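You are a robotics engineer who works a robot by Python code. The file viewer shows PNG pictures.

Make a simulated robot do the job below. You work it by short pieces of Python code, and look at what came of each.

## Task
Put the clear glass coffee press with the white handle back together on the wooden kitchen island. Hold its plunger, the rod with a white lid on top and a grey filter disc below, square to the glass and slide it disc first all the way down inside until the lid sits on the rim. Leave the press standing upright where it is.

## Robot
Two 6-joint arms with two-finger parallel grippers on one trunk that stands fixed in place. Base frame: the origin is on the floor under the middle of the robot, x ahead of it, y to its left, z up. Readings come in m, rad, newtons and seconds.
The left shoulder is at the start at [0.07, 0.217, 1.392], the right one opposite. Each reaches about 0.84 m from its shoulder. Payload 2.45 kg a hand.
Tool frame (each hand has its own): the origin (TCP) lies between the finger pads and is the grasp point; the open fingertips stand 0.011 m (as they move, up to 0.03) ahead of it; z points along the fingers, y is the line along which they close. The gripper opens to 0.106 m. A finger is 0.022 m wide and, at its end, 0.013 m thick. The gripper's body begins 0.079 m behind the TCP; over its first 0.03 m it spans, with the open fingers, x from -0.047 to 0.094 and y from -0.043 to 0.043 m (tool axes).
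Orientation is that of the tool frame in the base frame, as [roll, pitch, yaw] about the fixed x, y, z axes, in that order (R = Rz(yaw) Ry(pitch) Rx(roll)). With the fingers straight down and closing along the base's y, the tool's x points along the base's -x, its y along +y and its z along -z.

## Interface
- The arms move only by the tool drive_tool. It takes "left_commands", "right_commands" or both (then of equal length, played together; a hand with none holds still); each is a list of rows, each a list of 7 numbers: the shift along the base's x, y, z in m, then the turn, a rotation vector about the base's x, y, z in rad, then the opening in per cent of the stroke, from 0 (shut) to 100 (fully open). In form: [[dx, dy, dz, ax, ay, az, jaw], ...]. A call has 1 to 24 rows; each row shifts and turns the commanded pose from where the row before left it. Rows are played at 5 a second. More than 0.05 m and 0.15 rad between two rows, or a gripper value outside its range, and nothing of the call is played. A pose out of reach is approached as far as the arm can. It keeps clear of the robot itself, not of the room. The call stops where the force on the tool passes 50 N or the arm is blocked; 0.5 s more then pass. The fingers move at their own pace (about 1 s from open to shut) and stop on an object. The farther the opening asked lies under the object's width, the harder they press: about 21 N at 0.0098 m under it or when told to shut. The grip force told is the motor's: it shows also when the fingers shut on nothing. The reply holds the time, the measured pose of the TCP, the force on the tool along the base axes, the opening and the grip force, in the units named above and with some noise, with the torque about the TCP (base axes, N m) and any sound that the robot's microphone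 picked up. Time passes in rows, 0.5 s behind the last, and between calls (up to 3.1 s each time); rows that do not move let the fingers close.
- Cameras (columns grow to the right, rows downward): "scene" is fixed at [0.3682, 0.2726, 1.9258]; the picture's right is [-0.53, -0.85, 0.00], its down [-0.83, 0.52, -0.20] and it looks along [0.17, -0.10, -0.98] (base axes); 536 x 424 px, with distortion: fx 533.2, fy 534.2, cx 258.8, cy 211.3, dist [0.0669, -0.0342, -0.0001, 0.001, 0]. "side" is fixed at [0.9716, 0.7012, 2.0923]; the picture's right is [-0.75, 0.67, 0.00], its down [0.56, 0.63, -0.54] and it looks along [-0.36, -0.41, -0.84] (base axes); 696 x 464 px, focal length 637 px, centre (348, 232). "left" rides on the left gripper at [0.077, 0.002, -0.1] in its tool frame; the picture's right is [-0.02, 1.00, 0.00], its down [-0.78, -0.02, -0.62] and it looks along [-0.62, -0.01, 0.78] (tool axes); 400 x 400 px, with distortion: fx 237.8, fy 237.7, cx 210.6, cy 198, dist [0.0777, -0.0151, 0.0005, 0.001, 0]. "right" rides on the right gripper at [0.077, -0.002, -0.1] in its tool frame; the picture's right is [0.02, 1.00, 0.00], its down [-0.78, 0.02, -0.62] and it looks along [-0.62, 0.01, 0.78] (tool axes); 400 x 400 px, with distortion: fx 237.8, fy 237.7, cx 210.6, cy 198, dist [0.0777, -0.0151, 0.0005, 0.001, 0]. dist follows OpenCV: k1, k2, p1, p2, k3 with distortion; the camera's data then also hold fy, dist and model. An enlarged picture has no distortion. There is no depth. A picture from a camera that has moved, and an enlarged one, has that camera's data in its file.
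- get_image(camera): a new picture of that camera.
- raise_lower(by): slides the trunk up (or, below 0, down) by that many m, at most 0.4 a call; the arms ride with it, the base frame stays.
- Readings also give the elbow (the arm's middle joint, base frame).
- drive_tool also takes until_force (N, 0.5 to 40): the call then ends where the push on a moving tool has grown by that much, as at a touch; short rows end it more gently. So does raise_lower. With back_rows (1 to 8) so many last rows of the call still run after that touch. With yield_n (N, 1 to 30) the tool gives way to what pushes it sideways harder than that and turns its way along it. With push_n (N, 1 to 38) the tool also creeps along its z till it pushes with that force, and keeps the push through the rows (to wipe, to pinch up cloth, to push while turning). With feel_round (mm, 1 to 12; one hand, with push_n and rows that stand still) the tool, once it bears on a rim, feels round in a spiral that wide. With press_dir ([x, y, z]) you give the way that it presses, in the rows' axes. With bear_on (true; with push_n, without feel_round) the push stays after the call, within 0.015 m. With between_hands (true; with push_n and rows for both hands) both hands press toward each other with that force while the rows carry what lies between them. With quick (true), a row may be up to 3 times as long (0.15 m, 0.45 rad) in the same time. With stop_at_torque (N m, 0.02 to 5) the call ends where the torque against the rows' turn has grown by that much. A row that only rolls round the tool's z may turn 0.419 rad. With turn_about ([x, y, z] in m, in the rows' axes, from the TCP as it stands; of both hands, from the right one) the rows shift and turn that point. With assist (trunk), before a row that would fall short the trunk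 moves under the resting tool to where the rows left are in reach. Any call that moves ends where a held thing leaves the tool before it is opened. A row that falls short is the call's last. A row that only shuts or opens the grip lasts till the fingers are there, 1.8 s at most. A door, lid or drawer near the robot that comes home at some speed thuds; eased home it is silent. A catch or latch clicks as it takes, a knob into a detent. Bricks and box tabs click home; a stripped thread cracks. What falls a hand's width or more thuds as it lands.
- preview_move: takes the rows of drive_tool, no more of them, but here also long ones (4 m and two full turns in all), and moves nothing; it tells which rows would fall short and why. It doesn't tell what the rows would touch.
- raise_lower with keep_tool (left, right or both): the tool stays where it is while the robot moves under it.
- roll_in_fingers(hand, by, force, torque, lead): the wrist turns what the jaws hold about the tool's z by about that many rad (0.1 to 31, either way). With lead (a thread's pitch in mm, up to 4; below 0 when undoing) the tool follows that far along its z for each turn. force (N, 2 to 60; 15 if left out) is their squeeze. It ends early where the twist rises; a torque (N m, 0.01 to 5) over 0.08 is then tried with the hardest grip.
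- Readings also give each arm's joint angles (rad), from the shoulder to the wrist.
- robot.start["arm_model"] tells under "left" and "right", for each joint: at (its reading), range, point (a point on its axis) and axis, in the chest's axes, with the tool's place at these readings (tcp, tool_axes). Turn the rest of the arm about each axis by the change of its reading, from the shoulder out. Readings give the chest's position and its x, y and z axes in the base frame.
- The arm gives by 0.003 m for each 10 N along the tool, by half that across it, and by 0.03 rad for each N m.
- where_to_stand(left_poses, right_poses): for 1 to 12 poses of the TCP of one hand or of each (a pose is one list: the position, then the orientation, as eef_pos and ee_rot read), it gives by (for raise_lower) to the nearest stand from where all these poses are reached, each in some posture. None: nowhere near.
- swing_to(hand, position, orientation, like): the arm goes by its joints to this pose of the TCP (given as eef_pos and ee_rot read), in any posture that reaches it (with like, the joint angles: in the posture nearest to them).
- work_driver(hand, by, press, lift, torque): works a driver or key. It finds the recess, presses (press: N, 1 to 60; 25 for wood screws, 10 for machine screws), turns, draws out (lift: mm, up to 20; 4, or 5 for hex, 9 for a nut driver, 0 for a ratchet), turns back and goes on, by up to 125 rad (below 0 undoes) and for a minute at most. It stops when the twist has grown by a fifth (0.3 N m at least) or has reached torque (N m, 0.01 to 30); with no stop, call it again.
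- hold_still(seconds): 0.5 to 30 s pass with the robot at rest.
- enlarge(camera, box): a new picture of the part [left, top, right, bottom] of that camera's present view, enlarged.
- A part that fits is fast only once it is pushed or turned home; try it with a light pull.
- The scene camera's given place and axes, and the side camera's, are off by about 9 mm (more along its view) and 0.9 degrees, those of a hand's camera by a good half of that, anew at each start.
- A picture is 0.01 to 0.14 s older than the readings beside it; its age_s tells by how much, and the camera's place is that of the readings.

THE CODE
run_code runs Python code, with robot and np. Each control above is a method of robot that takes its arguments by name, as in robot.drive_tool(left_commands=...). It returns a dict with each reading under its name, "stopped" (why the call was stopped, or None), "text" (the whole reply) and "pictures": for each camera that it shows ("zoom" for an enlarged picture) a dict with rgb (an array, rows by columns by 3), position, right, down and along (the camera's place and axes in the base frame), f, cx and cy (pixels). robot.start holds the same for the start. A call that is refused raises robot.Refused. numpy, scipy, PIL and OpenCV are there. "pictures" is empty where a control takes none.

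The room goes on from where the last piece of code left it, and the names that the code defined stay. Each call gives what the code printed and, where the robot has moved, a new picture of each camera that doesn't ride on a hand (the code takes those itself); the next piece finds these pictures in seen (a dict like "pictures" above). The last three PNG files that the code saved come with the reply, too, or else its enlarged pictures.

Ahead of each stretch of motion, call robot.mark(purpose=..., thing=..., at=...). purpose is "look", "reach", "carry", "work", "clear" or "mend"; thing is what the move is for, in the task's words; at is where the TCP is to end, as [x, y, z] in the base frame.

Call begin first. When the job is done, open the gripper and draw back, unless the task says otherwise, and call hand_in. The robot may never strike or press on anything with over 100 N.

Request:
begin()

```text
The code runs in /workdir/runs/start0.
clock: 0.0
left_eef_pos: [0.406, 0.4498, 1.2988]
left_ee_rot: [-3.141, -0.002, 3.141]
left_force: [0.3, -0.4, -0.1]
left_moment: [-0.01, 0.01, 0.0]
left_finger_gap: 0.1061
left_grip_force: 0.0
left_joint angles: [0.183, 1.841, 0.0, 1.838, 1.878, -1.676, 0.26]
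left_elbow: [0.0856, 0.5026, 1.4732]
right_eef_pos: [0.6419, -0.2155, 1.0259]
right_ee_rot: [-3.139, -0.001, -3.141]
right_force: [0.5, -0.3, -0.4]
right_moment: [0.01, -0.01, 0.01]
right_finger_gap: 0.1061
right_grip_force: 0.1
right_joint angles: [0.86, 0.0, 0.0, 0.878, 0.0, -1.738, 0.0]
right_elbow: [0.3142, -0.2179, 1.2221]
trunk travel left (down, up): [-0.864, 0.076]
chest position: [0.0048, 0.0013, 1.391]
chest axes: [[1.0, 0.0, -0.0031], [0.0, 1.0, -0.0012], [0.0031, 0.0012, 1.0]]
at 0 s; pictures: scene, side
```

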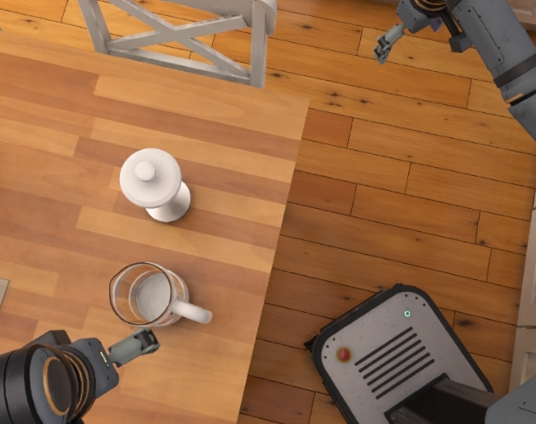

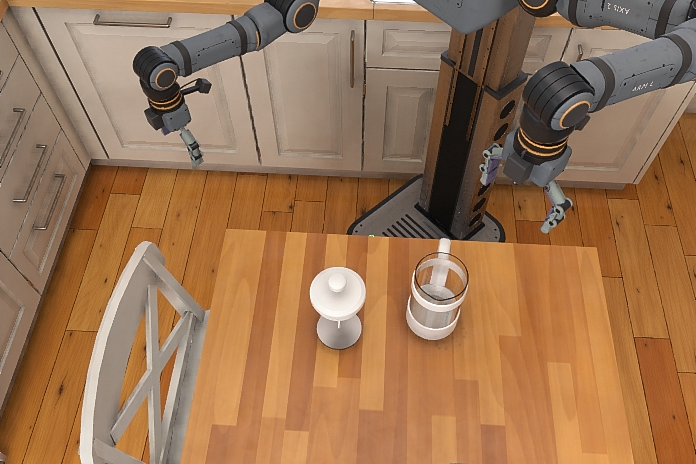

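```python
from PIL import Image
print(robot.start.keys())
print(robot.start['arm_model'])
for k,v in robot.start['pictures'].items():
    print(k,{a:b for a,b in v.items() if a!='rgb'})
z1=robot.enlarge(camera='side',box=[290,225,490,365])['pictures']['zoom']
z2=robot.enlarge(camera='scene',box=[90,135,240,345])['pictures']['zoom']
for n,z in (('z1',z1),('z2',z2)):
    print({a:b for a,b in z.items() if a!='rgb'}, z['rgb'].shape)
    Image.fromarray(z['rgb']).save(n+'.png')
```

```text
dict_keys(['stopped', 'text', 'clock', 'left_eef_pos', 'left_ee_rot', 'left_force', 'left_moment', 'left_finger_gap', 'left_grip_force', 'left_joint angles', 'left_elbow', 'right_eef_pos', 'right_ee_rot', 'right_force', 'right_moment', 'right_finger_gap', 'right_grip_force', 'right_joint angles', 'right_elbow', 'trunk travel left (down, up)', 'chest position', 'chest axes', 'pictures', 'arm_model'])
{'left': {'at': [0.18274, 1.84045, 0.0, 1.83853, 1.8771, -1.67517, 0.25918], 'range': [[-1.15192, 2.96706], [-0.40143, 2.56563], [0.0, 0.0], [0.03491, 2.51327], [-2.86234, 2.86234], [-2.00713, 0.95993], [-3.00197, 3.00197]], 'point': [[0.0657, 0.146, 0.0008], [0.0657, 0.215, 0.0009], [0.0613, 0.301, 0.0244], [0.0801, 0.5017, 0.0846], [0.1856, 0.5029, 0.1048], [0.3962, 0.447, 0.1286], [0.3965, 0.4471, 0.0736]], 'axis': [[0.0, -1.0, -0.0012], [0.9828, -0.0002, 0.1847], [0.0, 0.0, 0.0], [0.178, 0.2676, -0.947], [-0.9608, 0.2551, -0.1086], [-0.2563, -0.9666, -0.0028], [-0.005, -0.0015, 1.0]], 'slides': [False, False, False, False, False, False, False], 'tcp': [0.3973, 0.4473, -0.0884], 'tool_axes': [[-1.0, 0.0, -0.005], [0.0, 1.0, 0.0015], [0.005, 0.0015, -1.0]]}, 'right': {'at': [0.86097, 0.00052, 0.0, 0.87842, 0.00052, -1.73765, -0.00035], 'range': [[-1.15192, 2.96706], [-0.40143, 2.56563], [0.0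, 0.0], [0.03491, 2.51327], [-2.86234, 2.86234], [-2.00713, 0.95993], [-3.00197, 3.00197]], 'point': [[0.0657, -0.1493, 0.0005], [0.0657, -0.2184, 0.0004], [0.1336, -0.2183, -0.0576], [0.3113, -0.2183, -0.1704], [0.418, -0.2183, -0.1819], [0.634, -0.2184, -0.1444], [0.6342, -0.2184, -0.1994]], 'axis': [[0.0, -1.0, -0.0012], [-0.6493, 0.0009, -0.7605], [0.0, 0.0, 0.0], [-0.0004, -1.0, -0.0009], [0.9853, -0.0005, 0.1709], [-0.0003, -1.0, -0.0014], [0.005, 0.0014, -1.0]], 'slides': [False, False, False, False, False, False, False], 'tcp': [0.635, -0.2181, -0.3614], 'tool_axes': [[-1.0, 0.0, -0.005], [0.0, 1.0, 0.0014], [0.005, 0.0014, -1.0]]}}
scene {'position': array([0.3682, 0.2726, 1.9258]), 'right': array([-0.5318, -0.8469,  0.    ]), 'down': array([-0.8303,  0.5214, -0.1969]), 'along': array([ 0.1667, -0.1047, -0.9804]), 'f': 533.2, 'cx': 258.8, 'cy': 211.3, 'fy': 534.2, 'dist': array([ 0.0669, -0.0342, -0.0001,  0.001 ,  0.    ]), 'model': 'radial', 'age_s': 0.108}
right {'position': array([ 0.5649, -0.2176,  1.1271]), 'right': array([-2.190e-02,  9.998e-01, -8.000e-04]), 'down': array([0.7848, 0.0177, 0.6194]), 'along': array([ 0.6193,  0.013 , -0.785 ]), 'f': 237.8, 'cx': 210.6, 'cy': 198.0, 'fy': 237.7, 'dist': array([ 0.0777, -0.0151,  0.0005,  0.001 ,  0.    ]), 'model': 'radial', 'age_s': 0.109}
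left {'position': array([0.3276, 0.4521, 1.3993]), 'right': array([ 2.280e-02,  9.998e-01, -7.000e-04]), 'down': array([ 0.784 , -0.0174,  0.6205]), 'along': array([ 0.6203, -0.0147, -0.7842]), 'f': 237.8, 'cx': 210.6, 'cy': 198.0, 'fy': 237.7, 'dist': array([ 0.0777, -0.0151,  0.0005,  0.001 ,  0.    ]), 'model': 'radial', 'age_s': 0.096}
side {'position': array([0.9716, 0.7012, 2.0923]), 'right': array([-0.7461,  0.6658,  0.    ]), 'down': array([ 0.5587,  0.626 , -0.544 ]), 'along': array([-0.3622, -0.4059, -0.8391]), 'f': 637.4, 'cx': 348.0, 'cy': 232.0, 'age_s': 0.106}
{'position': array([0.9716, 0.7012, 2.0923]), 'right': array([-0.7461,  0.6658,  0.    ]), 'down': array([ 0.5587,  0.626 , -0.544 ]), 'along': array([-0.3622, -0.4059, -0.8391]), 'f': 2112.6, 'cx': 208.8, 'cy': 23.2, 'age_s': 0.106} (464, 696, 3)
{'position': array([0.3682, 0.2726, 1.9258]), 'right': array([-0.5318, -0.8469,  0.    ]), 'down': array([-0.8303,  0.5214, -0.1969]), 'along': array([ 0.1667, -0.1047, -0.9804]), 'f': 1074.6, 'cx': 456.0, 'cy': 153.1, 'age_s': 0.108} (421, 536, 3)
at 0 s; pictures: z1.png, z2.png
```

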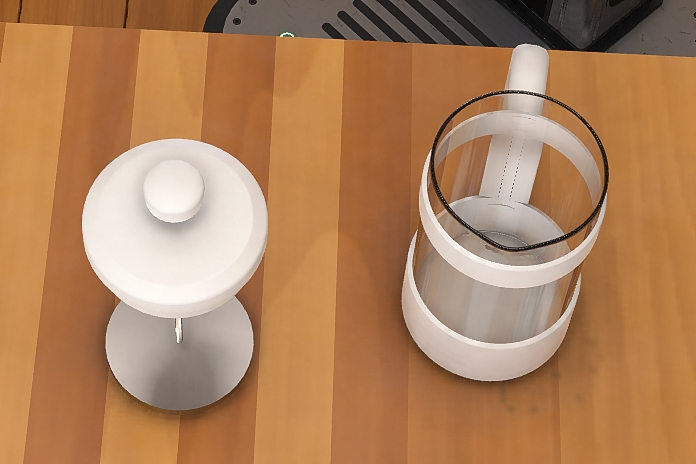

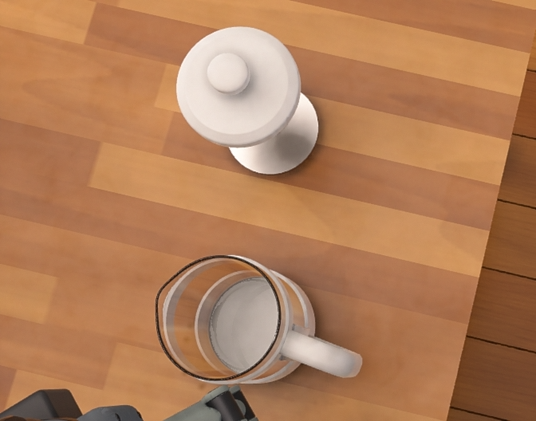

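```python
P={}
P['side_pl']=robot.enlarge(camera='side',box=[280,260,400,355])['pictures']['zoom']
P['side_gl']=robot.enlarge(camera='side',box=[380,235,500,345])['pictures']['zoom']
P['scene_pl']=robot.enlarge(camera='scene',box=[105,140,205,230])['pictures']['zoom']
P['scene_gl']=robot.enlarge(camera='scene',box=[105,250,215,340])['pictures']['zoom']
r=robot.get_image(camera='left'); P['left0']=r['pictures']['left']
def save(n,s=1):
    im=Image.fromarray(P[n]['rgb']); 
    if s!=1: im=im.resize((im.width*s,im.height*s),Image.BICUBIC)
    im.save(n+'.png')
save('left0',2);save('side_pl');save('side_gl')
```

```text
at 0 s; pictures: left0.png, side_pl.png, side_gl.png
```

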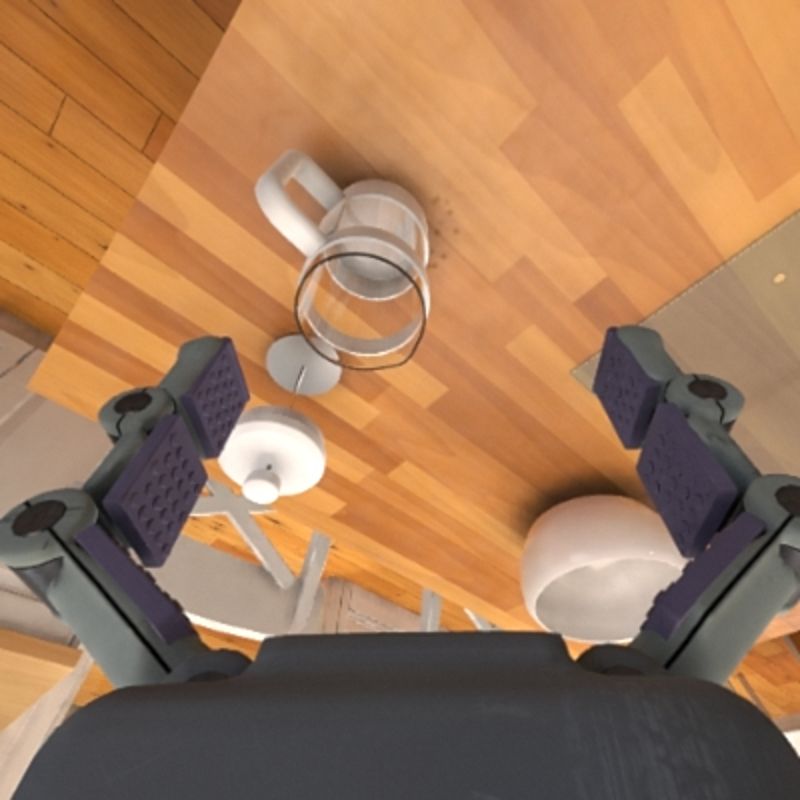

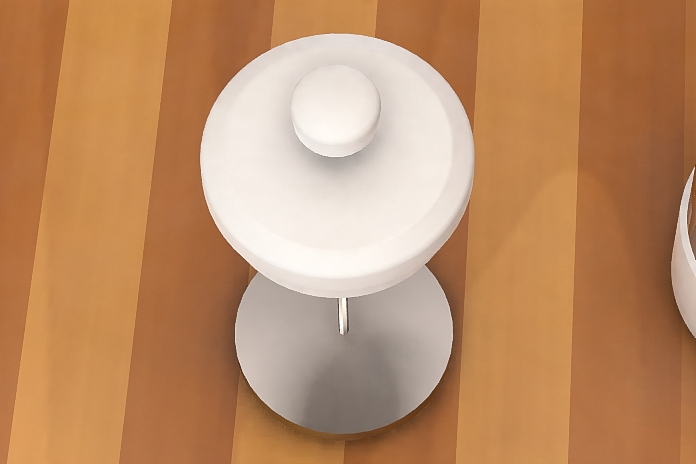

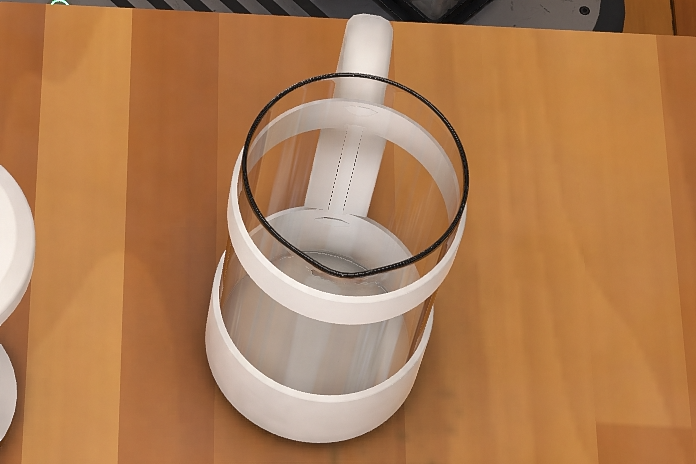

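```python
P['left_pl']=robot.enlarge(camera='left',box=[95,160,195,260])['pictures']['zoom']
P['left_gl']=robot.enlarge(camera='left',box=[115,70,235,190])['pictures']['zoom']
save('left_pl',2);save('left_gl',2)
for k in P: print(k,P[k]['rgb'].shape,{a:b for a,b in P[k].items() if a!='rgb'})
```

```text
side_pl (464, 696, 3) {'position': array([0.9716, 0.7012, 2.0923]), 'right': array([-0.7461,  0.6658,  0.    ]), 'down': array([ 0.5587,  0.626 , -0.544 ]), 'along': array([-0.3622, -0.4059, -0.8391]), 'f': 3113.3, 'cx': 387.1, 'cy': -136.8, 'age_s': 0.106}
side_gl (464, 696, 3) {'position': array([0.9716, 0.7012, 2.0923]), 'right': array([-0.7461,  0.6658,  0.    ]), 'down': array([ 0.5587,  0.626 , -0.544 ]), 'along': array([-0.3622, -0.4059, -0.8391]), 'f': 2688.7, 'cx': -40.1, 'cy': -12.7, 'age_s': 0.106}
scene_pl (421, 536, 3) {'position': array([0.3682, 0.2726, 1.9258]), 'right': array([-0.5318, -0.8469,  0.    ]), 'down': array([-0.8303,  0.5214, -0.1969]), 'along': array([ 0.1667, -0.1047, -0.9804]), 'f': 2502.6, 'cx': 753.3, 'cy': 333.5, 'age_s': 0.108}
scene_gl (421, 536, 3) {'position': array([0.3682, 0.2726, 1.9258]), 'right': array([-0.5318, -0.8469,  0.    ]), 'down': array([-0.8303,  0.5214, -0.1969]), 'along': array([ 0.1667, -0.1047, -0.9804]), 'f': 2509.5, 'cx': 730.8, 'cy': -181.2, 'age_s': 0.108}
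left0 (400, 400, 3) {'position': array([0.3276, 0.4521, 1.3993]), 'right': array([ 2.280e-02,  9.998e-01, -7.000e-04]), 'down': array([ 0.784 , -0.0174,  0.6205]), 'along': array([ 0.6203, -0.0147, -0.7842]), 'f': 237.8, 'cx': 210.6, 'cy': 198.0, 'fy': 237.7, 'dist': array([ 0.0777, -0.0151,  0.0005,  0.001 ,  0.    ]), 'model': 'radial', 'age_s': 0.096}
left_pl (400, 400, 3) {'position': array([0.3276, 0.4521, 1.3993]), 'right': array([ 2.280e-02,  9.998e-01, -7.000e-04]), 'down': array([ 0.784 , -0.0174,  0.6205]), 'along': array([ 0.6203, -0.0147, -0.7842]), 'f': 954.9, 'cx': 459.5, 'cy': 152.2, 'age_s': 0.096}
left_gl (400, 400, 3) {'position': array([0.3276, 0.4521, 1.3993]), 'right': array([ 2.280e-02,  9.998e-01, -7.000e-04]), 'down': array([ 0.784 , -0.0174,  0.6205]), 'along': array([ 0.6203, -0.0147, -0.7842]), 'f': 799.7, 'cx': 317.9, 'cy': 424.2, 'age_s': 0.096}
at 0 s; pictures: left_pl.png, left_gl.png
```

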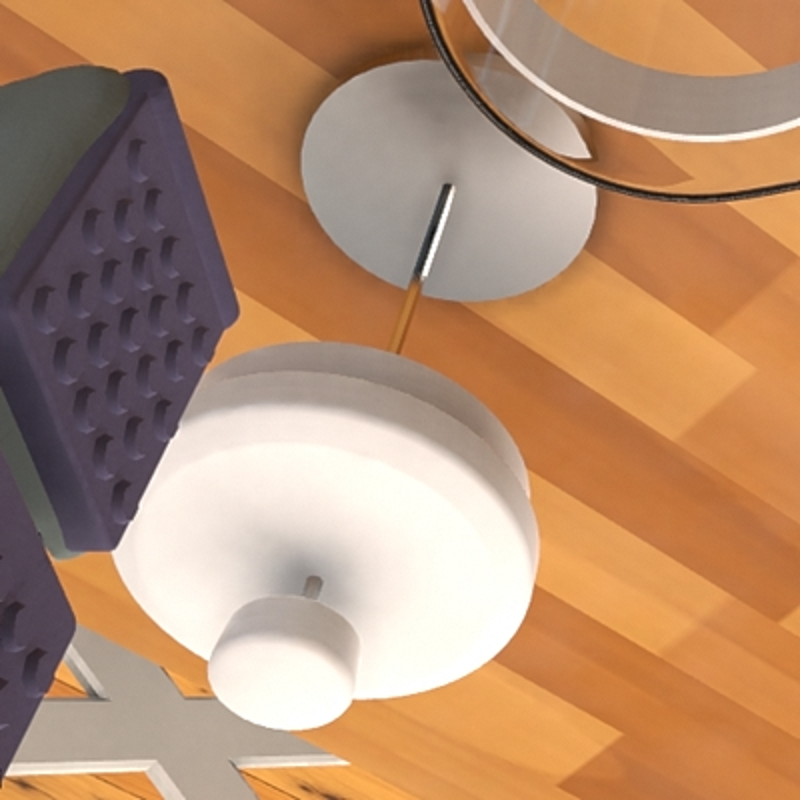

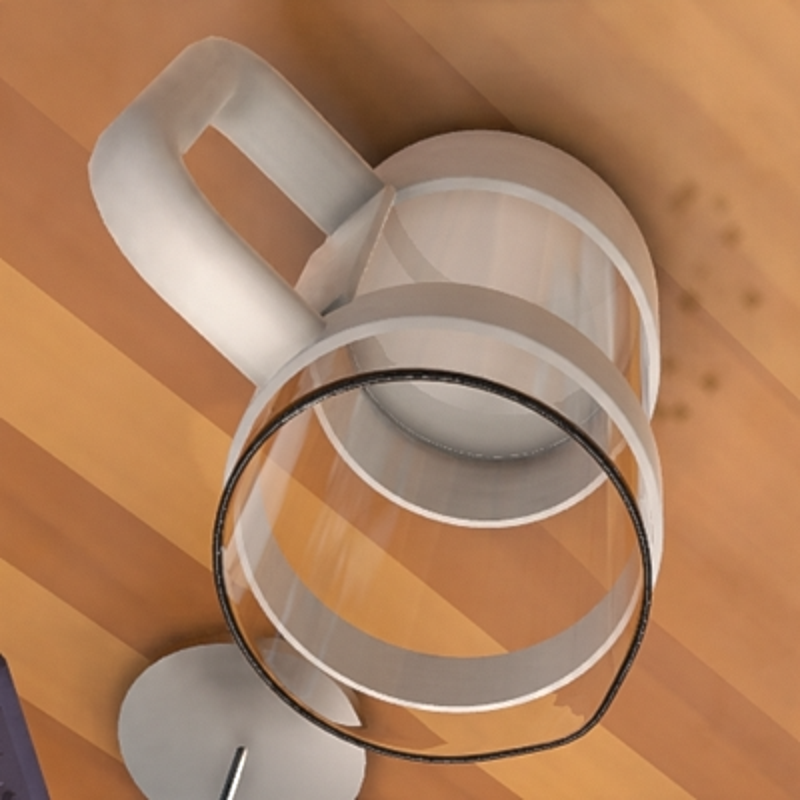

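```python
save('scene_pl',2);save('scene_gl',2)
```

```text
at 0 s; pictures: scene_pl.png, scene_gl.png
```

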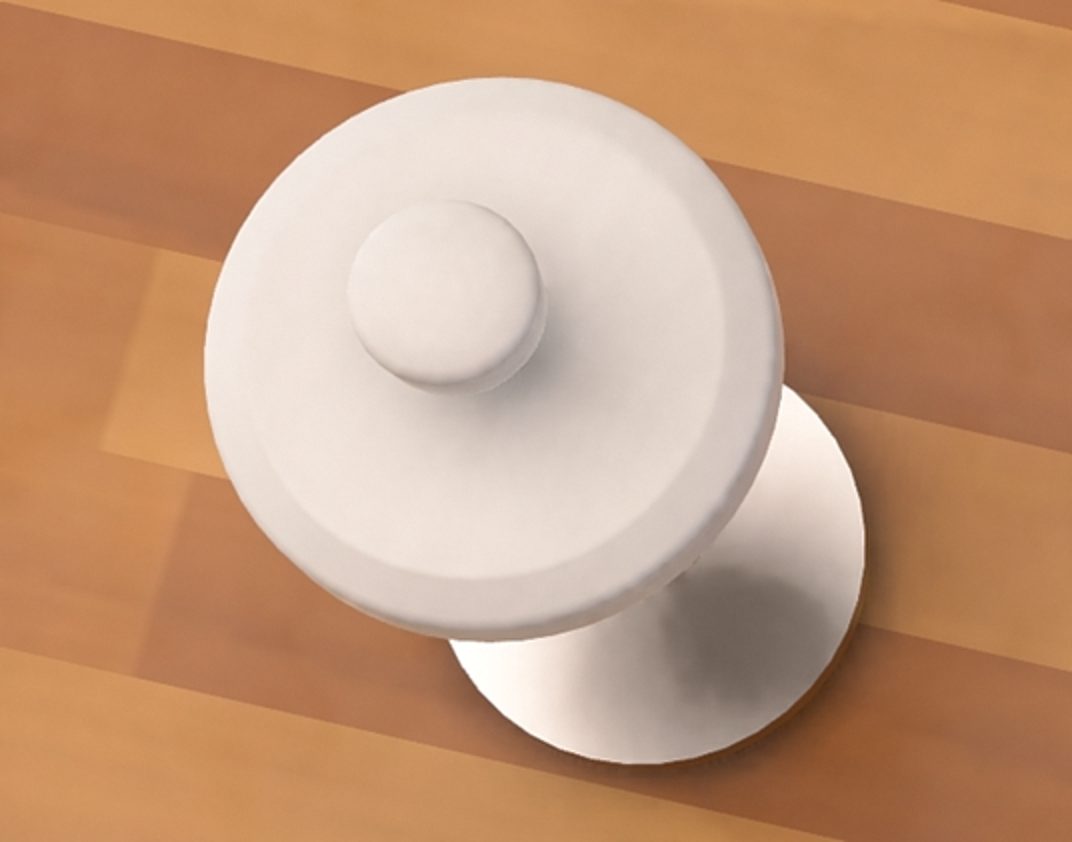

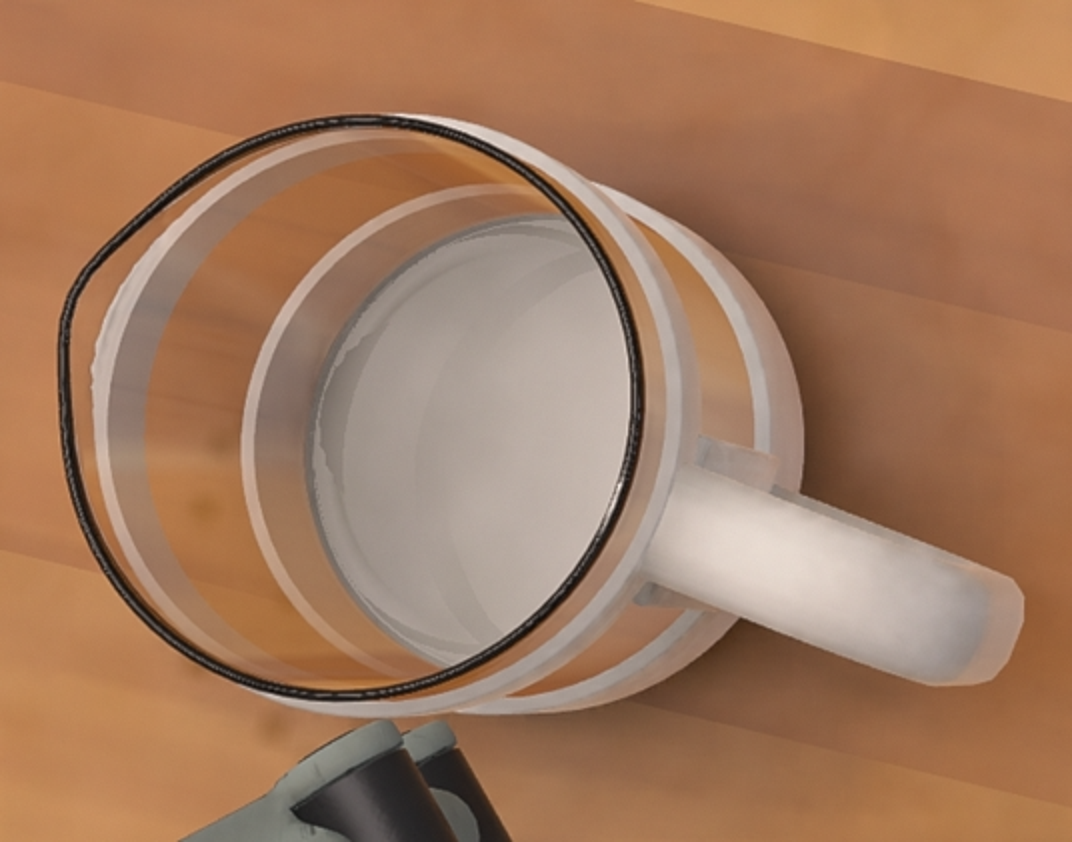

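```python
import cv2
from scipy.optimize import least_squares
from scipy.spatial.transform import Rotation as Rot
from scipy import ndimage as ndi
def axes(c):
    M=np.array([c['right'],c['down'],c['along']],float).T
    U,_,Vt=np.linalg.svd(M); return U@Vt
def ray(c,uv):
    uv=np.atleast_2d(np.array(uv,float))
    if 'dist' in c:
        K=np.array([[c['f'],0,c['cx']],[0,c.get('fy',c['f']),c['cy']],[0,0,1]])
        n=cv2.undistortPoints(uv[:,None,:],K,np.array(c['dist']))[:,0]
    else: n=(uv-[c['cx'],c['cy']])/c['f']
    d=np.c_[n,np.ones(len(n))]@axes(c).T
    return d/np.linalg.norm(d,axis=1)[:,None]
def proj(c,X):
    X=np.atleast_2d(X); q=(X-c['position'])@axes(c)
    if 'dist' in c:
        K=np.array([[c['f'],0,c['cx']],[0,c.get('fy',c['f']),c['cy']],[0,0,1]])
        return cv2.projectPoints(q,np.zeros(3),np.zeros(3),K,np.array(c['dist']))[0][:,0]
    return q[:,:2]/q[:,2:]*c['f']+[c['cx'],c['cy']]
def onz(c,uv,z):
    d=ray(c,uv); return c['position']+d*((z-c['position'][2])/d[:,2])[:,None]
def tri(obs):
    A=np.zeros((3,3));b=np.zeros(3)
    for c,uv in obs:
        d=ray(c,uv)[0];M=np.eye(3)-np.outer(d,d);A+=M;b+=M@c['position']
    X=np.linalg.solve(A,b)
    return X,[np.linalg.norm(np.cross(X-c['position'],ray(c,uv)[0])) for c,uv in obs]
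def circ(xy):
    A=np.c_[2*xy,np.ones(len(xy))];s=np.linalg.lstsq(A,(xy**2).sum(1),rcond=None)[0]
    r=np.sqrt(s[2]+s[0]**2+s[1]**2);return s[:2],r,np.std(np.linalg.norm(xy-s[:2],axis=1))
np.set_printoptions(precision=4,suppress=True,linewidth=160)
h=lambda p:(np.array(p,float)+.5)/2-.5
print('rod foot',tri([(P['side_pl'],[343.5,331]),(P['left_pl'],h([449,187]))]))
print('knob top',tri([(P['side_pl'],[336,100]),(P['left_pl'],h([281,675])),(P['scene_pl'],h([442,288]))]))
print('spout',tri([(P['side_gl'],[345,275]),(P['left_gl'],h([585,733])),(P['scene_gl'],h([73,293]))]))
rim={'side_gl':np.array([[349,74],[300,83],[263,110],[245,160],[251,200],[400,85],[440,115],[465,165],[462,205]]),
'left_gl':h([[420,375],[330,388],[255,445],[220,530],[228,615],[280,690],[520,400],[600,455],[645,550]]),
'scene_gl':h([[370,121],[480,145],[575,220],[635,360],[625,485],[570,585],[460,670],[340,695],[210,660],[280,133]])}
disc={'side_pl':np.array([[235,335],[245,291],[256,273],[250,385],[290,420],[343,433],[400,418],[440,378],[453,330],[443,288]]),
'left_pl':h([[301,165],[320,108],[360,73],[410,60],[325,230],[380,280],[470,301],[550,280],[596,210]]),
'scene_pl':h([[785,385],[835,440],[864,540],[845,635],[770,725],[645,764],[540,738],[452,642]])}
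for nm,D,zs in(('rim',rim,np.arange(1.02,1.12,.02)),('disc',disc,np.arange(.86,.96,.02))):
  for z in zs:
    print(nm,round(z,3),[ (np.round(np.r_[circ(onz(P[k],v,z)[:,:2])],4)) for k,v in D.items()])
```

```text
rod foot (array([0.6391, 0.3059, 0.9483]), [np.float64(0.0034849166323340525), np.float64(0.0034849166323342507)])
knob top (array([0.6421, 0.3035, 1.1335]), [np.float64(0.006102426396132425), np.float64(0.007359778624650672), np.float64(0.0071836097878356315)])
spout (array([0.528 , 0.4346, 1.1111]), [np.float64(0.0036225140696922215), np.float64(0.004204871262055052), np.float64(0.006911973057011509)])
rim 1.02 [array([0.4401, 0.3757, 0.0505, 0.0002]), array([0.5355, 0.393 , 0.0572, 0.0004]), array([0.5092, 0.4177, 0.0507, 0.0001])]
rim 1.04 [array([0.45  , 0.3818, 0.0495, 0.0002]), array([0.5245, 0.3961, 0.0542, 0.0003]), array([0.5061, 0.4145, 0.0496, 0.0001])]
rim 1.06 [array([0.46  , 0.3879, 0.0486, 0.0002]), array([0.5135, 0.3992, 0.0512, 0.0003]), array([0.503 , 0.4113, 0.0485, 0.0001])]
rim 1.08 [array([0.4699, 0.3939, 0.0476, 0.0002]), array([0.5026, 0.4023, 0.0482, 0.0003]), array([0.4999, 0.4081, 0.0474, 0.0001])]
rim 1.1 [array([0.4798, 0.4   , 0.0467, 0.0002]), array([0.4916, 0.4055, 0.0452, 0.0003]), array([0.4968, 0.4049, 0.0462, 0.0001])]
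rim 1.12 [array([0.4897, 0.4061, 0.0458, 0.0002]), array([0.4807, 0.4086, 0.0421, 0.0003]), array([0.4937, 0.4017, 0.0451, 0.0001])]
disc 0.86 [array([0.6128, 0.2713, 0.0469, 0.0002]), array([0.6988, 0.2819, 0.0503, 0.0004]), array([0.6707, 0.3035, 0.047 , 0.0001])]
disc 0.88 [array([0.6187, 0.2783, 0.0462, 0.0001]), array([0.685 , 0.2882, 0.0484, 0.0004]), array([0.665 , 0.3029, 0.0461, 0.0001])]
disc 0.9 [array([0.6245, 0.2852, 0.0454, 0.0001]), array([0.6712, 0.2946, 0.0465, 0.0003]), array([0.6593, 0.3023, 0.0452, 0.0001])]
disc 0.92 [array([0.6303, 0.2922, 0.0447, 0.0001]), array([0.6575, 0.3009, 0.0447, 0.0003]), array([0.6537, 0.3018, 0.0443, 0.0001])]
disc 0.94 [array([0.6361, 0.2992, 0.0439, 0.0001]), array([0.6437, 0.3072, 0.0428, 0.0003]), array([0.648 , 0.3012, 0.0434, 0.0001])]
at 0 s; pictures: none, as the robot has not moved
```

```python
P['fL']=robot.enlarge(camera='left',box=[30,160,150,300])['pictures']['zoom']
P['fR']=robot.enlarge(camera='left',box=[272,155,392,295])['pictures']['zoom']
save('fL',2);save('fR',2)
for k in('fL','fR'): print({a:b for a,b in P[k].items() if a!='rgb'})
print(robot.preview_move(left_commands=[[0.24,-0.147,-0.09,0,0,0,60],[0,0,-0.09,0,0,0,60],[0,0,0.21,0,0,0,20],[-0.155,0.1,0,0,0,0,20],[0,0,-0.19,0,0,0,20]])['text'])
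```

```text
{'position': array([0.3276, 0.4521, 1.3993]), 'right': array([ 0.0228,  0.9998, -0.0007]), 'down': array([ 0.784 , -0.0174,  0.6205]), 'along': array([ 0.6203, -0.0147, -0.7842]), 'f': 689.1, 'cx': 538.8, 'cy': 109.3, 'age_s': 0.096}
{'position': array([0.3276, 0.4521, 1.3993]), 'right': array([ 0.0228,  0.9998, -0.0007]), 'down': array([ 0.784 , -0.0174,  0.6205]), 'along': array([ 0.6203, -0.0147, -0.7842]), 'f': 689.1, 'cx': -140.0, 'cy': 123.5, 'age_s': 0.096}
left hand would fall short: row 1, 2, 3, 4 (row 1: joint 2 at its end (1 is at the shoulder); short by 0.173 m and 0.0 rad; another posture of the arm reaches the last pose; with assist the robot looks for a place from which the rows are in reach)
at 0 s; pictures: scene, side, fL.png, fR.png
```

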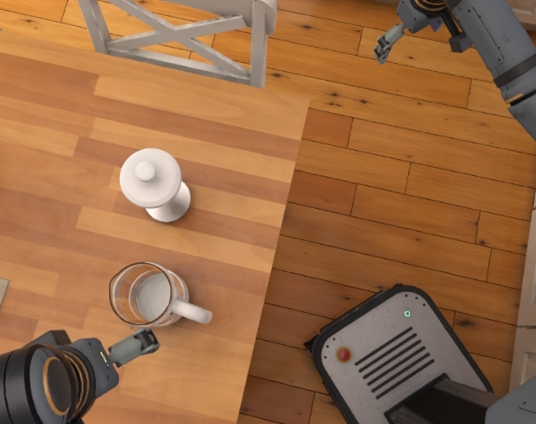

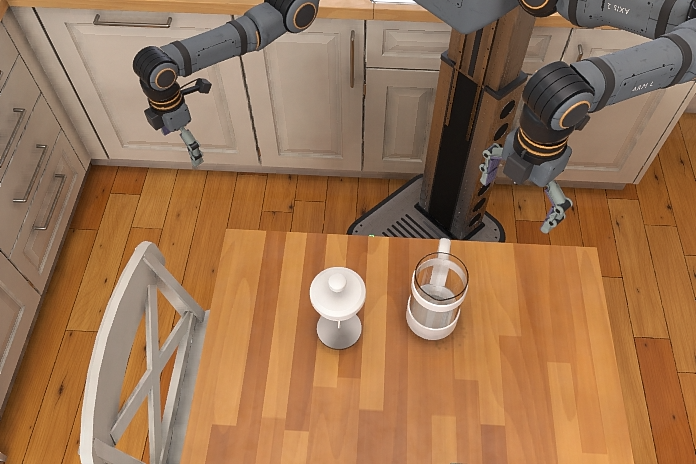

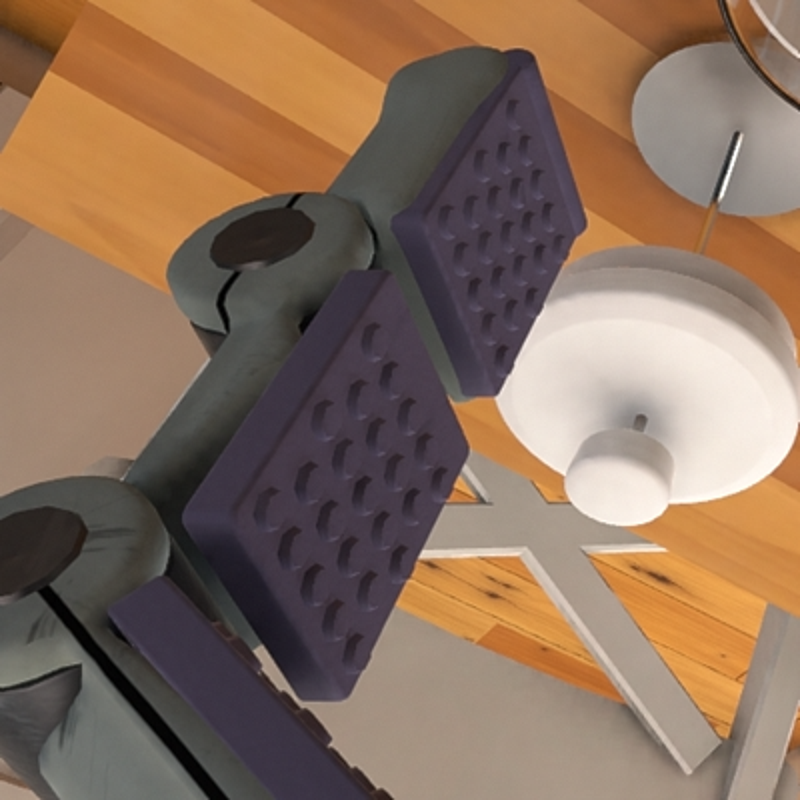

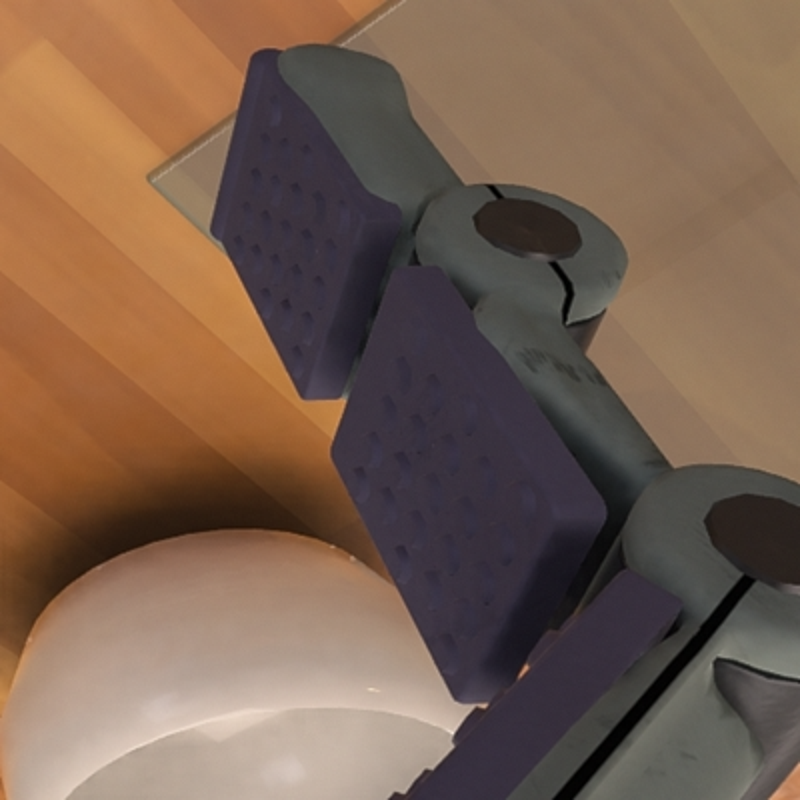

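```python
AM=robot.start['arm_model']
def fk(q,hand='left',chest=None):
    m=AM[hand];T=np.eye(4);pts=[]
    for i in range(7):
        a=np.array(m['axis'][i]);p=np.array(m['point'][i])
        pts.append((T@np.r_[p,1])[:3])
        if np.linalg.norm(a)<.1: continue
        R=Rot.from_rotvec(a/np.linalg.norm(a)*(q[i]-m['at'][i])).as_matrix()
        S=np.eye(4);S[:3,:3]=R;S[:3,3]=p-R@p;T=T@S
    C=np.array(robot.start['chest axes']).T;c=np.array(robot.start['chest position'] if chest is None else chest)
    return c+C@(T@np.r_[m['tcp'],1])[:3],C@T[:3,:3]@np.array(m['tool_axes']).T,[c+C@p for p in pts]
q0=np.array(robot.start['left_joint angles']);print(fk(q0)[:2])
idx=[0,1,3,4,5,6]
def ik(p,R,q,hand='left',dz=0,bounds=True):
    ch=np.array(robot.start['chest position'])+[0,0,dz];rg=np.array(AM[hand]['range'])[idx]
    def f(x):
        qq=np.zeros(7);qq[idx]=x;pp,RR,_=fk(qq,hand,ch)
        return np.r_[pp-p,0.3*Rot.from_matrix(RR@R.T).as_rotvec()]
    s=least_squares(f,np.clip(q[idx],rg[:,0]+1e-4,rg[:,1]-1e-4),bounds=(rg[:,0],rg[:,1]))
    qq=np.zeros(7);qq[idx]=s.x;return qq,np.linalg.norm(s.fun)
Rd=np.diag([-1.,1,-1])
W=[[.406,.45,1.299],[.645,.303,1.21],[.645,.303,1.125],[.645,.303,1.33],[.49,.405,1.33],[.49,.405,1.14]]
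for dz in(0,.076):
    q=q0.copy();print('dz',dz)
    for a,b in zip(W[:-1],W[1:]):
        for t in np.linspace(0,1,6)[1:]:
            p=np.array(a)*(1-t)+np.array(b)*t;q,e=ik(p,Rd,q,dz=dz);print(p,q,round(e,4))
print(robot.where_to_stand(left_poses=[w+[np.pi,0,np.pi] for w in W[1:]])['text'])
```

```text
(array([0.4017, 0.4486, 1.3011]), array([[-1.    , -0.0013,  0.0013],
       [-0.0013,  1.    ,  0.0001],
       [-0.0013,  0.0001, -1.    ]]))
dz 0
[0.4538 0.4206 1.2812] [-0.21    2.3048  0.      1.7316  2.272  -1.2548  0.1254] 0.0
[0.5016 0.3912 1.2634] [-0.4372  2.5549  0.      1.6055  2.5454 -1.1047  0.0215] 0.0
[0.5494 0.3618 1.2456] [-0.5091  2.5656  0.      1.5763  2.6236 -0.9967 -0.0275] 0.0405
[0.5972 0.3324 1.2278] [-0.5694  2.5656  0.      1.5553  2.7042 -0.8919 -0.0873] 0.084
[0.645 0.303 1.21 ] [-0.626   2.5656  0.      1.5357  2.799  -0.7943 -0.1635] 0.1283
[0.645 0.303 1.193] [-0.657   2.5656  0.      1.5372  2.8047 -0.7639 -0.1718] 0.1279
[0.645 0.303 1.176] [-0.6886  2.5656  0.      1.5375  2.8121 -0.7337 -0.182 ] 0.1278
[0.645 0.303 1.159] [-0.7209  2.5656  0.      1.5365  2.8216 -0.7037 -0.1941] 0.1281
[0.645 0.303 1.142] [-0.7538  2.5656  0.      1.5343  2.8333 -0.674  -0.2085] 0.1287
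[0.645 0.303 1.125] [-0.7872  2.5656  0.      1.531   2.8475 -0.6447 -0.2254] 0.1297
[0.645 0.303 1.166] [-0.7075  2.5656  0.      1.5371  2.8174 -0.716  -0.1889] 0.128
[0.645 0.303 1.207] [-0.6315  2.5656  0.      1.5361  2.7999 -0.789  -0.1649] 0.1282
[0.645 0.303 1.248] [-0.5596  2.5656  0.      1.5281  2.7917 -0.8622 -0.1503] 0.1305
[0.645 0.303 1.289] [-0.4926  2.5656  0.      1.5134  2.7905 -0.9347 -0.143 ] 0.1348
[0.645 0.303 1.33 ] [-0.4309  2.5656  0.      1.4923  2.7946 -1.0056 -0.1412] 0.1409
[0.614  0.3234 1.33  ] [-0.4117  2.5656  0.      1.4976  2.7442 -1.0602 -0.1106] 0.1117
[0.583  0.3438 1.33  ] [-0.392   2.5656  0.      1.5039  2.6963 -1.1156 -0.0837] 0.0826
[0.552  0.3642 1.33  ] [-0.3718  2.5656  0.      1.5115  2.6509 -1.1714 -0.0601] 0.0535
[0.521  0.3846 1.33  ] [-0.3508  2.5656  0.      1.5205  2.6076 -1.227  -0.0392] 0.0244
[0.49  0.405 1.33 ] [-0.3131  2.5439  0.      1.5454  2.5483 -1.2786 -0.0149] 0.0
[0.49  0.405 1.292] [-0.3539  2.5057  0.      1.6     2.4989 -1.1934  0.0187] 0.0
[0.49  0.405 1.254] [-0.4088  2.4748  0.      1.6391  2.4547 -1.1087  0.0472] 0.0
[0.49  0.405 1.216] [-0.4779  2.4541  0.      1.663   2.4203 -1.0226  0.0685] 0.0
[0.49  0.405 1.178] [-0.5607  2.446   0.      1.6719  2.4005 -0.9339  0.0806] 0.0
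[0.49  0.405 1.14 ] [-0.6562  2.4515  0.      1.6658  2.3997 -0.8429  0.081 ] 0.0
dz 0.076
[0.4538 0.4206 1.2812] [-0.341   2.2265  0.      1.7856  2.1514 -1.1049  0.1903] 0.0
[0.5016 0.3912 1.2634] [-0.5806  2.526   0.      1.6459  2.4948 -0.9295  0.0542] 0.0
[0.5494 0.3618 1.2456] [-0.6637  2.5656  0.      1.59    2.6185 -0.8354 -0.0264] 0.0372
[0.5972 0.3324 1.2278] [-0.7185  2.5656  0.      1.5599  2.72   -0.7431 -0.1118] 0.0828
[0.645 0.303 1.21 ] [-0.7695  2.5656  0.      1.5329  2.8397 -0.6602 -0.2162] 0.1292
[0.645 0.303 1.193] [-0.8032  2.5656  0.      1.5289  2.8552 -0.6311 -0.2343] 0.1303
[0.645 0.303 1.176] [-0.8338  2.5656  0.      1.5293  2.8623 -0.5994 -0.2451] 0.1318
[0.645 0.303 1.159] [-0.8619  2.5656  0.      1.5329  2.8623 -0.5657 -0.2493] 0.1337
[0.645 0.303 1.142] [-0.89    2.5656  0.      1.5361  2.8623 -0.5321 -0.2535] 0.1361
[0.645 0.303 1.125] [-0.9179  2.5656  0.      1.5389  2.8623 -0.499  -0.2576] 0.1389
[0.645 0.303 1.166] [-0.8503  2.5656  0.      1.5315  2.8623 -0.5795 -0.2476] 0.1329
[0.645 0.303 1.207] [-0.7754  2.5656  0.      1.5323  2.8422 -0.655  -0.2191] 0.1293
[0.645 0.303 1.248] [-0.6962  2.5656  0.      1.5374  2.8142 -0.7266 -0.1847] 0.1279
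[0.645 0.303 1.289] [-0.6207  2.5656  0.      1.5353  2.7982 -0.7997 -0.1622] 0.1284
[0.645 0.303 1.33 ] [-0.5495  2.5656  0.      1.5264  2.7911 -0.8728 -0.1488] 0.131
[0.614  0.3234 1.33  ] [-0.5337  2.5656  0.      1.5358  2.7344 -0.9202 -0.1084] 0.1012
[0.583  0.3438 1.33  ] [-0.5176  2.5656  0.      1.5465  2.6808 -0.9686 -0.0715] 0.0714
[0.552  0.3642 1.33  ] [-0.5013  2.5656  0.      1.5589  2.6301 -1.0175 -0.0378] 0.0417
[0.521  0.3846 1.33  ] [-0.4846  2.5656  0.      1.5733  2.5819 -1.066  -0.0066] 0.0121
[0.49  0.405 1.33 ] [-0.4088  2.4748  0.      1.6391  2.4547 -1.1087  0.0472] 0.0
[0.49  0.405 1.292] [-0.4779  2.4541  0.      1.663   2.4203 -1.0226  0.0685] 0.0
[0.49  0.405 1.254] [-0.5607  2.446   0.      1.6719  2.4005 -0.9339  0.0806] 0.0
[0.49  0.405 1.216] [-0.6562  2.4515  0.      1.6658  2.3997 -0.8429  0.081 ] 0.0
[0.49  0.405 1.178] [-0.7626  2.47    0.      1.6448  2.4219 -0.7513  0.0675] 0.0
[0.49  0.405 1.14 ] [-0.8779  2.4992  0.      1.6085  2.4704 -0.663   0.0368] 0.0
by: None
at 0 s; pictures: scene, side
```

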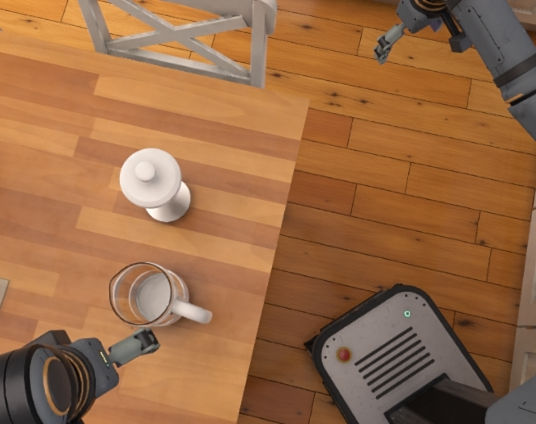

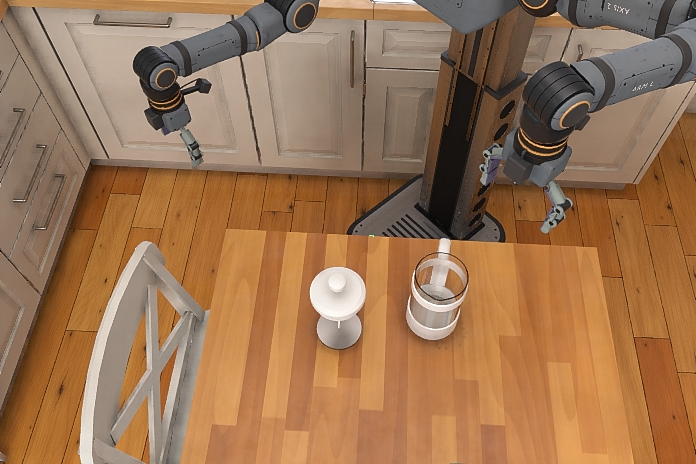

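```python
def Rg(tilt,yaw,flip=False):
    R=Rot.from_euler('z',np.radians(yaw)).as_matrix()@Rot.from_euler('y',-np.radians(tilt)).as_matrix()@Rd
    return R@np.diag([-1.,-1,1]) if flip else R
rg=np.array(AM['left']['range'])
def marg(q): return min(np.minimum(q-rg[:,0],rg[:,1]-q)[idx])
qs=np.array([0.9,0.4,0,1.4,0.3,-1.5,0.])
keys={'grasp':[.645,.303,1.125],'lift':[.61,.325,1.33],'over':[.49,.405,1.33],'in':[.49,.405,1.14]}
for dz in (0.07,0,-0.15):
  for tilt in (0,20,30,40,50,60,75,90):
    for yaw in (-30,0,30):
        out=[]
        for k,p in keys.items():
            q,e=ik(np.array(p),Rg(tilt,yaw),qs,dz=dz);out.append('%s %s'%(k,'%.2f'%marg(q) if e<1e-3 else ' -- '))
        print(dz,tilt,yaw,out)
```

```text
0.07 0 -30 ['grasp 0.25', 'lift  -- ', 'over  -- ', 'in 0.03']
0.07 0 0 ['grasp 0.25', 'lift  -- ', 'over  -- ', 'in 0.03']
0.07 0 30 ['grasp 0.25', 'lift  -- ', 'over  -- ', 'in 0.03']
0.07 20 -30 ['grasp 0.40', 'lift  -- ', 'over 0.22', 'in 0.63']
0.07 20 0 ['grasp 0.42', 'lift  -- ', 'over 0.17', 'in 0.60']
0.07 20 30 ['grasp 0.38', 'lift  -- ', 'over  -- ', 'in 0.35']
0.07 30 -30 ['grasp 0.55', 'lift 0.11', 'over  -- ', 'in 0.69']
0.07 30 0 ['grasp 0.57', 'lift 0.06', 'over  -- ', 'in 0.52']
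0.07 30 30 ['grasp 0.49', 'lift  -- ', 'over 0.11', 'in 0.48']
0.07 40 -30 ['grasp 0.74', 'lift 0.35', 'over  -- ', 'in  -- ']
0.07 40 0 ['grasp 0.68', 'lift 0.25', 'over  -- ', 'in  -- ']
0.07 40 30 ['grasp 0.45', 'lift 0.12', 'over 0.27', 'in 0.40']
0.07 50 -30 ['grasp 0.89', 'lift 0.65', 'over  -- ', 'in  -- ']
0.07 50 0 ['grasp 0.70', 'lift 0.49', 'over  -- ', 'in  -- ']
0.07 50 30 ['grasp 0.41', 'lift 0.29', 'over  -- ', 'in 0.36']
0.07 60 -30 ['grasp 0.92', 'lift 0.70', 'over  -- ', 'in  -- ']
0.07 60 0 ['grasp 0.70', 'lift 0.45', 'over  -- ', 'in  -- ']
0.07 60 30 ['grasp 0.38', 'lift 0.48', 'over  -- ', 'in 0.36']
0.07 75 -30 ['grasp 0.91', 'lift 0.67', 'over  -- ', 'in  -- ']
0.07 75 0 ['grasp 0.69', 'lift 0.39', 'over  -- ', 'in 0.37']
0.07 75 30 ['grasp 0.35', 'lift 0.42', 'over  -- ', 'in 0.44']
0.07 90 -30 ['grasp 0.65', 'lift 0.60', 'over  -- ', 'in 0.21']
0.07 90 0 ['grasp 0.65', 'lift 0.43', 'over  -- ', 'in 0.32']
0.07 90 30 ['grasp 0.34', 'lift 0.40', 'over  -- ', 'in 0.59']
0 0 -30 ['grasp 0.09', 'lift  -- ', 'over  -- ', 'in  -- ']
0 0 0 ['grasp 0.09', 'lift  -- ', 'over  -- ', 'in  -- ']
0 0 30 ['grasp 0.09', 'lift  -- ', 'over  -- ', 'in  -- ']
0 20 -30 ['grasp 0.24', 'lift  -- ', 'over  -- ', 'in 0.58']
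0 20 0 ['grasp 0.25', 'lift  -- ', 'over  -- ', 'in 0.54']
0 20 30 ['grasp 0.22', 'lift  -- ', 'over  -- ', 'in 0.21']
0 30 -30 ['grasp 0.39', 'lift  -- ', 'over 0.52', 'in  -- ']
0 30 0 ['grasp 0.40', 'lift  -- ', 'over 0.45', 'in  -- ']
0 30 30 ['grasp 0.34', 'lift  -- ', 'over  -- ', 'in 0.40']
0 40 -30 ['grasp 0.59', 'lift 0.18', 'over  -- ', 'in  -- ']
0 40 0 ['grasp 0.58', 'lift 0.09', 'over  -- ', 'in  -- ']
0 40 30 ['grasp 0.46', 'lift  -- ', 'over 0.07', 'in 0.31']
0 50 -30 ['grasp 0.82', 'lift 0.46', 'over  -- ', 'in  -- ']
0 50 0 ['grasp 0.73', 'lift 0.30', 'over  -- ', 'in  -- ']
0 50 30 ['grasp 0.41', 'lift 0.14', 'over  -- ', 'in 0.24']
0 60 -30 ['grasp 0.92', 'lift 0.71', 'over  -- ', 'in  -- ']
0 60 0 ['grasp 0.69', 'lift 0.45', 'over  -- ', 'in  -- ']
0 60 30 ['grasp 0.37', 'lift 0.34', 'over  -- ', 'in 0.22']
0 75 -30 ['grasp 0.97', 'lift 0.65', 'over  -- ', 'in  -- ']
0 75 0 ['grasp 0.70', 'lift 0.36', 'over  -- ', 'in  -- ']
0 75 30 ['grasp 0.34', 'lift 0.40', 'over  -- ', 'in 0.25']
0 90 -30 ['grasp 0.78', 'lift 0.64', 'over  -- ', 'in  -- ']
0 90 0 ['grasp 0.71', 'lift 0.36', 'over  -- ', 'in  -- ']
0 90 30 ['grasp 0.33', 'lift 0.40', 'over  -- ', 'in 0.38']
-0.15 0 -30 ['grasp  -- ', 'lift  -- ', 'over  -- ', 'in  -- ']
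-0.15 0 0 ['grasp  -- ', 'lift  -- ', 'over  -- ', 'in  -- ']
-0.15 0 30 ['grasp  -- ', 'lift  -- ', 'over  -- ', 'in  -- ']
-0.15 20 -30 ['grasp  -- ', 'lift  -- ', 'over  -- ', 'in 0.08']
-0.15 20 0 ['grasp  -- ', 'lift  -- ', 'over  -- ', 'in 0.03']
-0.15 20 30 ['grasp  -- ', 'lift  -- ', 'over  -- ', 'in  -- ']
-0.15 30 -30 ['grasp 0.09', 'lift  -- ', 'over  -- ', 'in  -- ']
-0.15 30 0 ['grasp 0.07', 'lift  -- ', 'over  -- ', 'in  -- ']
-0.15 30 30 ['grasp 0.04', 'lift  -- ', 'over  -- ', 'in  -- ']
-0.15 40 -30 ['grasp 0.28', 'lift  -- ', 'over  -- ', 'in  -- ']
-0.15 40 0 ['grasp 0.23', 'lift  -- ', 'over  -- ', 'in  -- ']
-0.15 40 30 ['grasp 0.17', 'lift  -- ', 'over  -- ', 'in 0.29']
-0.15 50 -30 ['grasp 0.52', 'lift 0.09', 'over 0.41', 'in  -- ']
-0.15 50 0 ['grasp 0.42', 'lift  -- ', 'over 0.32', 'in  -- ']
-0.15 50 30 ['grasp 0.33', 'lift  -- ', 'over  -- ', 'in  -- ']
-0.15 60 -30 ['grasp 0.79', 'lift 0.34', 'over  -- ', 'in  -- ']
-0.15 60 0 ['grasp 0.56', 'lift 0.18', 'over  -- ', 'in  -- ']
-0.15 60 30 ['grasp 0.37', 'lift 0.10', 'over  -- ', 'in  -- ']
-0.15 75 -30 ['grasp 0.75', 'lift 0.75', 'over  -- ', 'in  -- ']
-0.15 75 0 ['grasp 0.49', 'lift 0.48', 'over  -- ', 'in  -- ']
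-0.15 75 30 ['grasp 0.31', 'lift 0.38', 'over 0.15', 'in  -- ']
-0.15 90 -30 ['grasp 0.79', 'lift 0.67', 'over  -- ', 'in  -- ']
-0.15 90 0 ['grasp 0.52', 'lift 0.38', 'over  -- ', 'in  -- ']
-0.15 90 30 ['grasp 0.30', 'lift 0.40', 'over  -- ', 'in  -- ']
at 0 s; pictures: none, as the robot has not moved
```

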